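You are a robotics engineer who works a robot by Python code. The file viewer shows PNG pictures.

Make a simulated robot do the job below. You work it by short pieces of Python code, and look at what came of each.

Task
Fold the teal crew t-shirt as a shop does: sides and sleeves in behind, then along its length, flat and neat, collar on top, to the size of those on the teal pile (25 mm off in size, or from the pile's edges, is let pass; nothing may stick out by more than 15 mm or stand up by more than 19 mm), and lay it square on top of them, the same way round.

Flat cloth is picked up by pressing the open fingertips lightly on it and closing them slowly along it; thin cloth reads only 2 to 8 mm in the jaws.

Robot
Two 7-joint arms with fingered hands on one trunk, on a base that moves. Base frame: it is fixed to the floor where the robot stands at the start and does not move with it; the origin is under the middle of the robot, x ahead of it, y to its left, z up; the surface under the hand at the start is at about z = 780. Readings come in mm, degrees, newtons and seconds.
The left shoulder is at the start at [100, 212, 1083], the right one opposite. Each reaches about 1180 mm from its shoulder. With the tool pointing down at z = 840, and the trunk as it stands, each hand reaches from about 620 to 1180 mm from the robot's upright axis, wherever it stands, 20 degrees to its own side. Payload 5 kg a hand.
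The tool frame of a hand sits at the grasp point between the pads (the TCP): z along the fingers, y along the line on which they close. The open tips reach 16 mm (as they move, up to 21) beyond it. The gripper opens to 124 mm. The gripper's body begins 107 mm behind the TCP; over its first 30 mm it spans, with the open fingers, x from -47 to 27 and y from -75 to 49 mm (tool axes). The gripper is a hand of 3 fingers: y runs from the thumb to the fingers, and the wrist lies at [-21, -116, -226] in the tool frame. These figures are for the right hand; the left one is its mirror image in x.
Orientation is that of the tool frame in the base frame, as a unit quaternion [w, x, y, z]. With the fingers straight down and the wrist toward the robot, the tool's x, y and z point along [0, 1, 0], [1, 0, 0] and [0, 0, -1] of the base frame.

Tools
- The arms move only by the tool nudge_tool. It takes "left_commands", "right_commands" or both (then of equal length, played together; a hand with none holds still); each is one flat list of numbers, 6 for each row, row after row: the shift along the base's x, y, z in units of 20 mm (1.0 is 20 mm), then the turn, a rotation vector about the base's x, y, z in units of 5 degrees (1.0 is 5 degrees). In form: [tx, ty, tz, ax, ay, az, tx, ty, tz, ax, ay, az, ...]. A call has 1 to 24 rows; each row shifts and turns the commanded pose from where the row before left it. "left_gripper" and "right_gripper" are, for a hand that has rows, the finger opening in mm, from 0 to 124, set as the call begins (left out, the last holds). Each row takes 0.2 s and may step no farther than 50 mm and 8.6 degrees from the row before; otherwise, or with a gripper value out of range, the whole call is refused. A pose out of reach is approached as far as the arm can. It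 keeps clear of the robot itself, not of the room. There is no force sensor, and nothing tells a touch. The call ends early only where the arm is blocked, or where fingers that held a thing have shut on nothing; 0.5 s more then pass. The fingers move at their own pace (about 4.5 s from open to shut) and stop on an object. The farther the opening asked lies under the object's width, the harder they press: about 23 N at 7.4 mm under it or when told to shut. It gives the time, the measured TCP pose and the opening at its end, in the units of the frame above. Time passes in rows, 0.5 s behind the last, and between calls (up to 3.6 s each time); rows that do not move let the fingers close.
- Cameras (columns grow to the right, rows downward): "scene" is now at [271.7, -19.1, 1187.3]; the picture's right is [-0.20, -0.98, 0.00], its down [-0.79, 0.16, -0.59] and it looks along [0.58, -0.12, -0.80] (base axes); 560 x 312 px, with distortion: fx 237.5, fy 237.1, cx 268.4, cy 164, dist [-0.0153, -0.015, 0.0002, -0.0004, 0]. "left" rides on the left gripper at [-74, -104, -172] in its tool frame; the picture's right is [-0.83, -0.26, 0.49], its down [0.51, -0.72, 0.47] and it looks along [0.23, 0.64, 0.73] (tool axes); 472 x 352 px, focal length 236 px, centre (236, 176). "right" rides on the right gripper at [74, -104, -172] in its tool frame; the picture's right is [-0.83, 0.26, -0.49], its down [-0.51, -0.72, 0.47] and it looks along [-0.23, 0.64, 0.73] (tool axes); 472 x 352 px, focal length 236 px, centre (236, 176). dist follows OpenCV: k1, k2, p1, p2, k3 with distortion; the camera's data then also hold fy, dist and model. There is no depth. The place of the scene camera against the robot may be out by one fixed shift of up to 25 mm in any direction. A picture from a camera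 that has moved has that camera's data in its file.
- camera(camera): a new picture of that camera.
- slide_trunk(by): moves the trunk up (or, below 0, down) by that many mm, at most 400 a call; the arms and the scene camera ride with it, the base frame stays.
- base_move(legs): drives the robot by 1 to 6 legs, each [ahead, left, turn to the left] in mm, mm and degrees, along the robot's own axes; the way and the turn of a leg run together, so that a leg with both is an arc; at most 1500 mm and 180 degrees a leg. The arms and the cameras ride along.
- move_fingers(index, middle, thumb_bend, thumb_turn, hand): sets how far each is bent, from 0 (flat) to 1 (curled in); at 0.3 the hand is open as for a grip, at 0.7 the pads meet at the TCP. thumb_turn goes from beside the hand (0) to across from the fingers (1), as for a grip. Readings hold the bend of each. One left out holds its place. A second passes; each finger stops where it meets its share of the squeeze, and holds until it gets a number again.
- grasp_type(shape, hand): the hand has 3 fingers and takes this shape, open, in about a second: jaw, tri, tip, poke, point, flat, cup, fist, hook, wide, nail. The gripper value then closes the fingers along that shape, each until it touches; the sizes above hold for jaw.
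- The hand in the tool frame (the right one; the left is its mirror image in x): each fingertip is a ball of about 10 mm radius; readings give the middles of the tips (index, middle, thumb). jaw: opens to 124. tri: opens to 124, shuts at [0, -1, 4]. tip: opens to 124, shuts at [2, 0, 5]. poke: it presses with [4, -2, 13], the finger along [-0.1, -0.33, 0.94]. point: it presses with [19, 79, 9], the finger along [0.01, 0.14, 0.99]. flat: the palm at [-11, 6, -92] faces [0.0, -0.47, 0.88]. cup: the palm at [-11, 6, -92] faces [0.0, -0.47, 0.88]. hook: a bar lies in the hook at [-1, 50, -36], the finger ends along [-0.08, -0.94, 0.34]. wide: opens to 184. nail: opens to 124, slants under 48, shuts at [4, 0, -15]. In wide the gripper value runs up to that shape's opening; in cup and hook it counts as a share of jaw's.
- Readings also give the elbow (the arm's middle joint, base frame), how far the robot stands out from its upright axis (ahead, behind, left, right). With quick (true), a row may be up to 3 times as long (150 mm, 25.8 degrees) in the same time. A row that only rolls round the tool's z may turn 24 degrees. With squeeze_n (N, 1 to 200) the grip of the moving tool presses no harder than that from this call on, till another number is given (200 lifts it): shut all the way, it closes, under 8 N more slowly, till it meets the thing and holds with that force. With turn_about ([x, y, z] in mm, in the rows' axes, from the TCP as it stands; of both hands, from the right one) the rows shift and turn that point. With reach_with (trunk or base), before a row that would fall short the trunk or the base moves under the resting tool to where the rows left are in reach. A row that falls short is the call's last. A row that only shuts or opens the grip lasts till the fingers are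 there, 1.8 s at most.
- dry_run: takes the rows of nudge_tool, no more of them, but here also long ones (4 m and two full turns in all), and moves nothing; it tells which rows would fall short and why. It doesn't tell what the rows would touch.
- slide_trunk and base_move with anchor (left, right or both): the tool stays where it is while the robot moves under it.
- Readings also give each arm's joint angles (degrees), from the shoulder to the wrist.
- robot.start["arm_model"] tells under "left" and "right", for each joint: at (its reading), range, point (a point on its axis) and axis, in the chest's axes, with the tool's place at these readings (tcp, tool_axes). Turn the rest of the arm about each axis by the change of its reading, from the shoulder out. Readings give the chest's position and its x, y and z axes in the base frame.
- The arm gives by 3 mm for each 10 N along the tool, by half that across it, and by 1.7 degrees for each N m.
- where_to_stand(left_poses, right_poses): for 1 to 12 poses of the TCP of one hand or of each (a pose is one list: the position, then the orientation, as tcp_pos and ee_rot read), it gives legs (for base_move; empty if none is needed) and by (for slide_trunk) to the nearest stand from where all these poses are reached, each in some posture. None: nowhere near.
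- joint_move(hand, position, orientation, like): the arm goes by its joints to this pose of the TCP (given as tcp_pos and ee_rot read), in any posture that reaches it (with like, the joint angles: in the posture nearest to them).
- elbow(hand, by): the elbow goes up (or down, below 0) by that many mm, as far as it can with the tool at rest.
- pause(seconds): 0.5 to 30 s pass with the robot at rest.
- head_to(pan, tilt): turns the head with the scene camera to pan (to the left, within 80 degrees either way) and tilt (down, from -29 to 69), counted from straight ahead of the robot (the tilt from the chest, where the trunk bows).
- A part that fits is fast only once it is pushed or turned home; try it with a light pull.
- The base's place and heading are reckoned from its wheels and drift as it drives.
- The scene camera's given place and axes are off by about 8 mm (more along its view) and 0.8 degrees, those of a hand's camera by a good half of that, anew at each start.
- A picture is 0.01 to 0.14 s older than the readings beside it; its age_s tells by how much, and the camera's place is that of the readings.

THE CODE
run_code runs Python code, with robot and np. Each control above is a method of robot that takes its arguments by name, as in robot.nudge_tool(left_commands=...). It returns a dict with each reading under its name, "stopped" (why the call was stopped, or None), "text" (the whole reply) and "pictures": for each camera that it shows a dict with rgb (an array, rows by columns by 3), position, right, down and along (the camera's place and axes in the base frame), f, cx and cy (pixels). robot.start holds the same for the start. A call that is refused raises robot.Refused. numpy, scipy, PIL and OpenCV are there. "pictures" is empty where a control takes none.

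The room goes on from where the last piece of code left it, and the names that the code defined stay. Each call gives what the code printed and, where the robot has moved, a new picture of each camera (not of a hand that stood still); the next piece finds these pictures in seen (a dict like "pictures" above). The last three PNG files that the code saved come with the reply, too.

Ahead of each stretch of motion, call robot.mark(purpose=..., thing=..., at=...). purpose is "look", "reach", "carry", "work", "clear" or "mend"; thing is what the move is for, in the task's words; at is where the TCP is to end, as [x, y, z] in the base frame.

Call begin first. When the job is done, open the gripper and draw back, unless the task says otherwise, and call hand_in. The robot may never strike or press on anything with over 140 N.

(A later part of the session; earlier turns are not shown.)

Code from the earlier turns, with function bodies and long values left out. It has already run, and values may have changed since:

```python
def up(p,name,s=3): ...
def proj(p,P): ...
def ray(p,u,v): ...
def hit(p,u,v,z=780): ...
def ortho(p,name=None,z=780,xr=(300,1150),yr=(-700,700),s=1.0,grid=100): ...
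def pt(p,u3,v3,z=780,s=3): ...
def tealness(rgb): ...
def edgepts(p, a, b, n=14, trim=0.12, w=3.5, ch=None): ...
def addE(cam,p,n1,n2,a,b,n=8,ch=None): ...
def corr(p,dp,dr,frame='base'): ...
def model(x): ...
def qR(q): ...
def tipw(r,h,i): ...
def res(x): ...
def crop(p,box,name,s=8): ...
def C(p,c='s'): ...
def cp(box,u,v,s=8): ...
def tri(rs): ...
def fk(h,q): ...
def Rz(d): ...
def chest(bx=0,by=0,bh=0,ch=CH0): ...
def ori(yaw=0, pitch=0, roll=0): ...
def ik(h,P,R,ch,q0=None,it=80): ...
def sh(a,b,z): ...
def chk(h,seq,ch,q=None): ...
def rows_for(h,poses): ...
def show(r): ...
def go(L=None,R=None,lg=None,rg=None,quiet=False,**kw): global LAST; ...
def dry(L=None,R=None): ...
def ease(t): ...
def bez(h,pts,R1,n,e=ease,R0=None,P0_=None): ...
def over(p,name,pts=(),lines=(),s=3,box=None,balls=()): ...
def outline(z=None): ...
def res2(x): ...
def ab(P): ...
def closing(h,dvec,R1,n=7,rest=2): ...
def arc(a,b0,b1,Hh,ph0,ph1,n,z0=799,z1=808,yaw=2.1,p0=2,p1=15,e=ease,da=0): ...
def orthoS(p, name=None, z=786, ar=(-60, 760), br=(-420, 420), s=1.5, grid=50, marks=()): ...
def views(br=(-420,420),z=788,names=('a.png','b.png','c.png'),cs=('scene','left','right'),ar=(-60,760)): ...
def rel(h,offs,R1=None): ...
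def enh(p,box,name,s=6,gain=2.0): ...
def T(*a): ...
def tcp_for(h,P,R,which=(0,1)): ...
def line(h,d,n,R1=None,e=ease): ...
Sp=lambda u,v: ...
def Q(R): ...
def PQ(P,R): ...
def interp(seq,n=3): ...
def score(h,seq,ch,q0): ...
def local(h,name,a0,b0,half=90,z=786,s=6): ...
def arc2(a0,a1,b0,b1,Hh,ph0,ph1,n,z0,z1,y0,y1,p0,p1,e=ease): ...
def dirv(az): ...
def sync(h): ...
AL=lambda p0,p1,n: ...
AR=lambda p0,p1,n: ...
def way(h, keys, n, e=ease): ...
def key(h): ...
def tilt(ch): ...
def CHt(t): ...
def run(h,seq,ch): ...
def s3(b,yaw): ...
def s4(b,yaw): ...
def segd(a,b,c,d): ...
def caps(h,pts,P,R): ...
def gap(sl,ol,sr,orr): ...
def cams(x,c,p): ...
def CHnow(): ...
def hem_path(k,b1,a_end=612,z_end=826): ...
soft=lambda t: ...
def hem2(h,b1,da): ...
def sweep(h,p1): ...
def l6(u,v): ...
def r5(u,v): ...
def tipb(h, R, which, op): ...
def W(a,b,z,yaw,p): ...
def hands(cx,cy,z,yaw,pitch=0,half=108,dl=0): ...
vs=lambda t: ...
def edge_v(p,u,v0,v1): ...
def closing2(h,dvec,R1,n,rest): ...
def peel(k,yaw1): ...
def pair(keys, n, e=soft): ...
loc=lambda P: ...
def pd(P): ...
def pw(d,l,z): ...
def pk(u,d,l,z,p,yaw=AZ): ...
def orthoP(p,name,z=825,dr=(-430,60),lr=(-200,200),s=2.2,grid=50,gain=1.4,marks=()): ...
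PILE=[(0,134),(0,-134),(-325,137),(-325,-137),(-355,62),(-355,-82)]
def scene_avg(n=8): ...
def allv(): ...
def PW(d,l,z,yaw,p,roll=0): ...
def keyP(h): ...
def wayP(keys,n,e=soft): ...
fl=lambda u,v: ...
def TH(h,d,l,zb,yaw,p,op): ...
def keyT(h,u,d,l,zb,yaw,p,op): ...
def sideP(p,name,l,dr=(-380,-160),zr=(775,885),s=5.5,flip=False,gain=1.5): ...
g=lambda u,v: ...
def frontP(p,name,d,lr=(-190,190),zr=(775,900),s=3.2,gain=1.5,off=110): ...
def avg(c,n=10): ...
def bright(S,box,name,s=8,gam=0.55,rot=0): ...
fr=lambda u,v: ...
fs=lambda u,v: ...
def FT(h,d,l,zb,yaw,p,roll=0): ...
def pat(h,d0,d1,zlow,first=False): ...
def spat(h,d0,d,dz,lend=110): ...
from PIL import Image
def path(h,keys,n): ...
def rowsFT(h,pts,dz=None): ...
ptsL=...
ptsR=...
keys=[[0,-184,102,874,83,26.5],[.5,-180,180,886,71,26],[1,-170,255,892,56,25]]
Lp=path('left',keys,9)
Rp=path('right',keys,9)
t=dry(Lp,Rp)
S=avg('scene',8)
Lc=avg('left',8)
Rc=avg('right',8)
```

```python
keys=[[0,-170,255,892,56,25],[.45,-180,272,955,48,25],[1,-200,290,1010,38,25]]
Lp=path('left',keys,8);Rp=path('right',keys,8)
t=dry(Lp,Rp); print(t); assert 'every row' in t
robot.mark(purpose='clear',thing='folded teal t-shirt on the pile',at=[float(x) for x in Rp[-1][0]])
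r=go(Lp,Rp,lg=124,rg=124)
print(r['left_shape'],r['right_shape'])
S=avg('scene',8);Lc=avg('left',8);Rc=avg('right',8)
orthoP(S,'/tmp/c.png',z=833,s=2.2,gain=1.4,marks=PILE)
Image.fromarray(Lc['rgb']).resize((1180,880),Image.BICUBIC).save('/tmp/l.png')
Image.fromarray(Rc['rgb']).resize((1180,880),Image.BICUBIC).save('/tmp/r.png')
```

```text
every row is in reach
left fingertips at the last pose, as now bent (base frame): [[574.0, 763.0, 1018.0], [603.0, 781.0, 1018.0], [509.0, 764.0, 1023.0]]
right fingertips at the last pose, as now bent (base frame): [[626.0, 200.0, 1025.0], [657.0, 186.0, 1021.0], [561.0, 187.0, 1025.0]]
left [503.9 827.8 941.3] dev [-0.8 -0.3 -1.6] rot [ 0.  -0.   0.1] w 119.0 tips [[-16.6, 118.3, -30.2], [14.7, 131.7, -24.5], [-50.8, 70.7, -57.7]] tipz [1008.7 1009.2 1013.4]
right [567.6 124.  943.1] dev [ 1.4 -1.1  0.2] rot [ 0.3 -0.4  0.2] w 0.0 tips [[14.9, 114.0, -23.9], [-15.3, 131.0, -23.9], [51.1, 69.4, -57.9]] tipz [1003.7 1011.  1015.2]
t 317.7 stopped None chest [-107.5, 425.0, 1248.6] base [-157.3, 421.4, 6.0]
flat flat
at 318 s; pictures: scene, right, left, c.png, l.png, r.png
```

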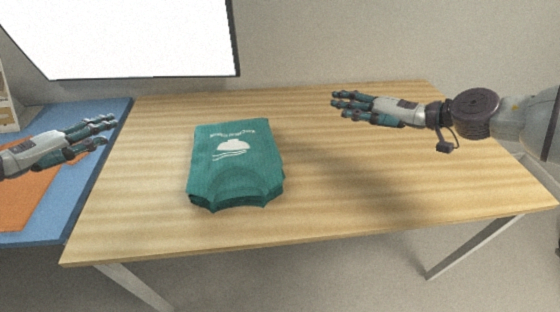

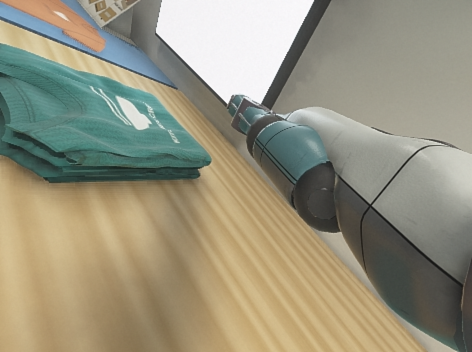

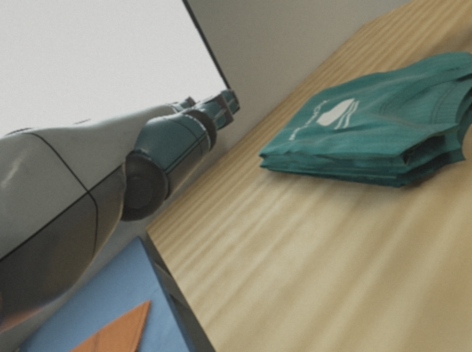

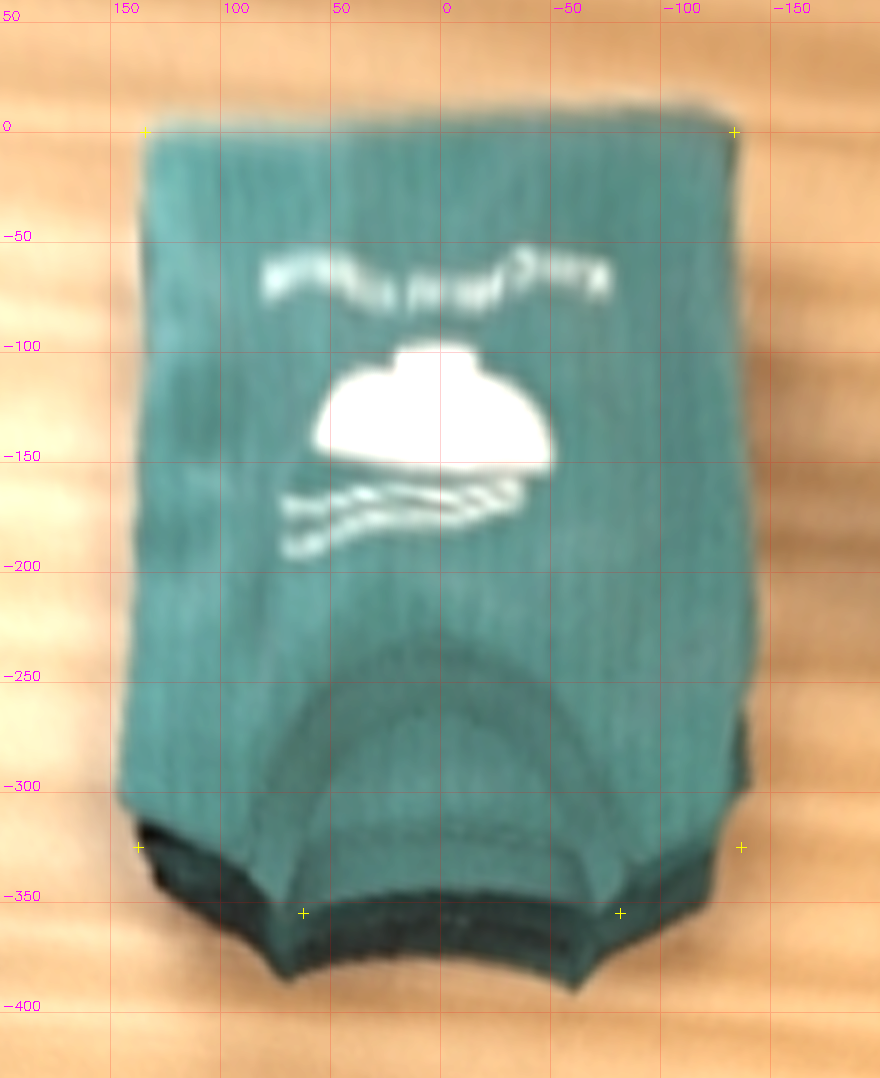

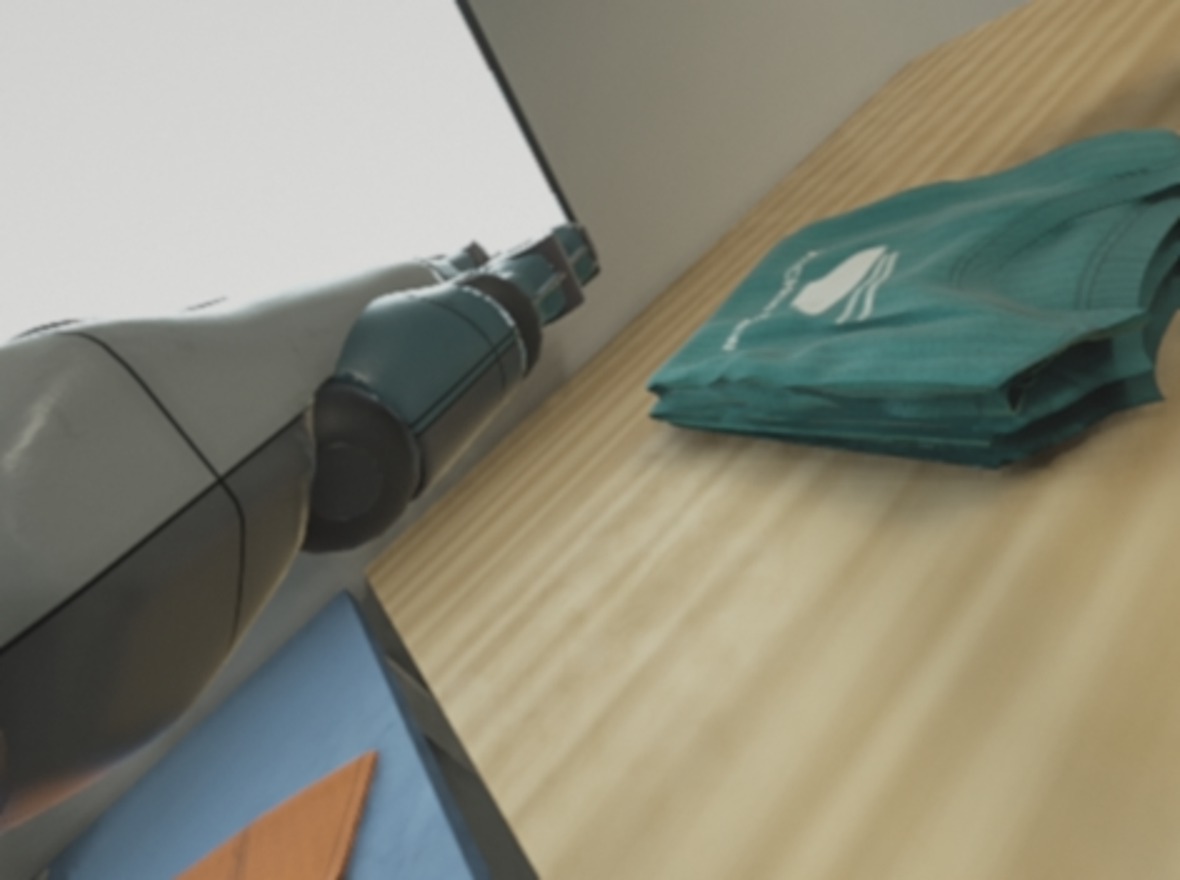

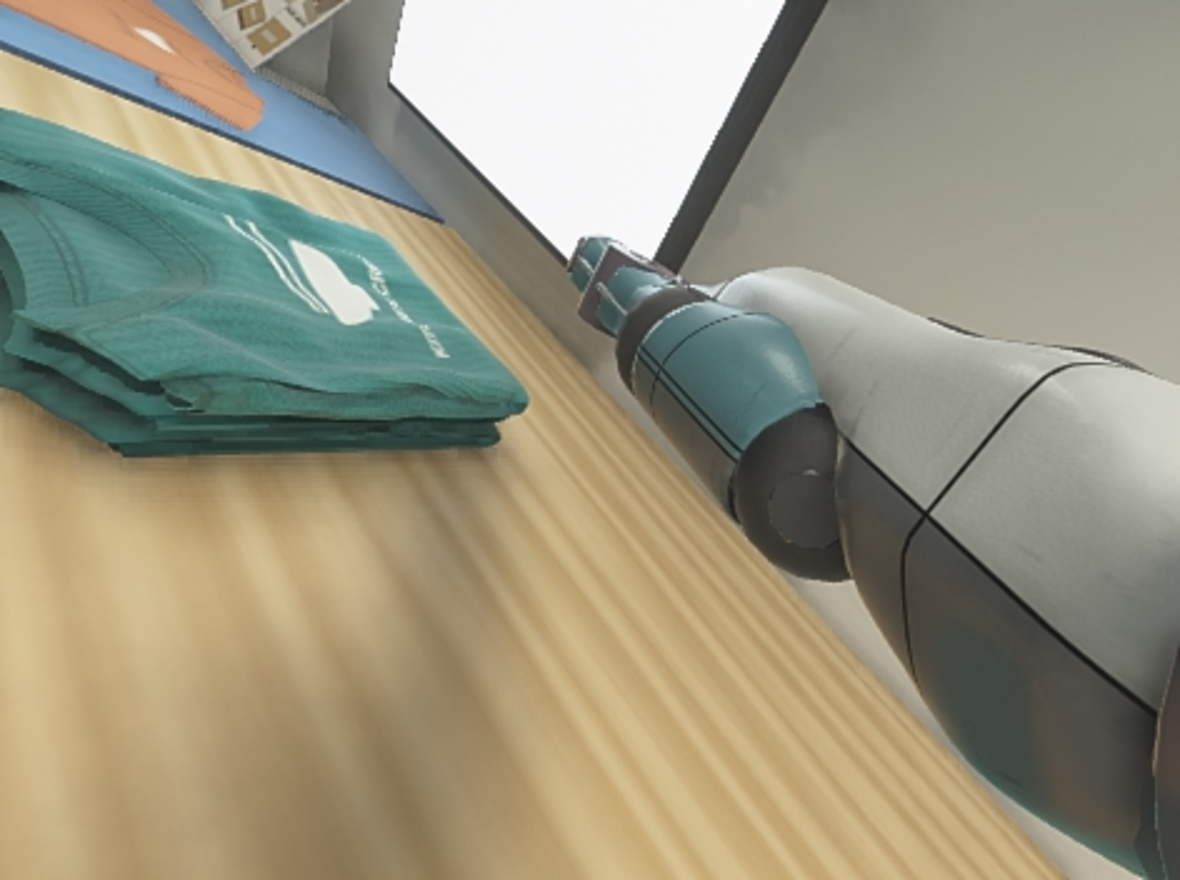

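Request:
hand_in()

```text
Handed in.
```

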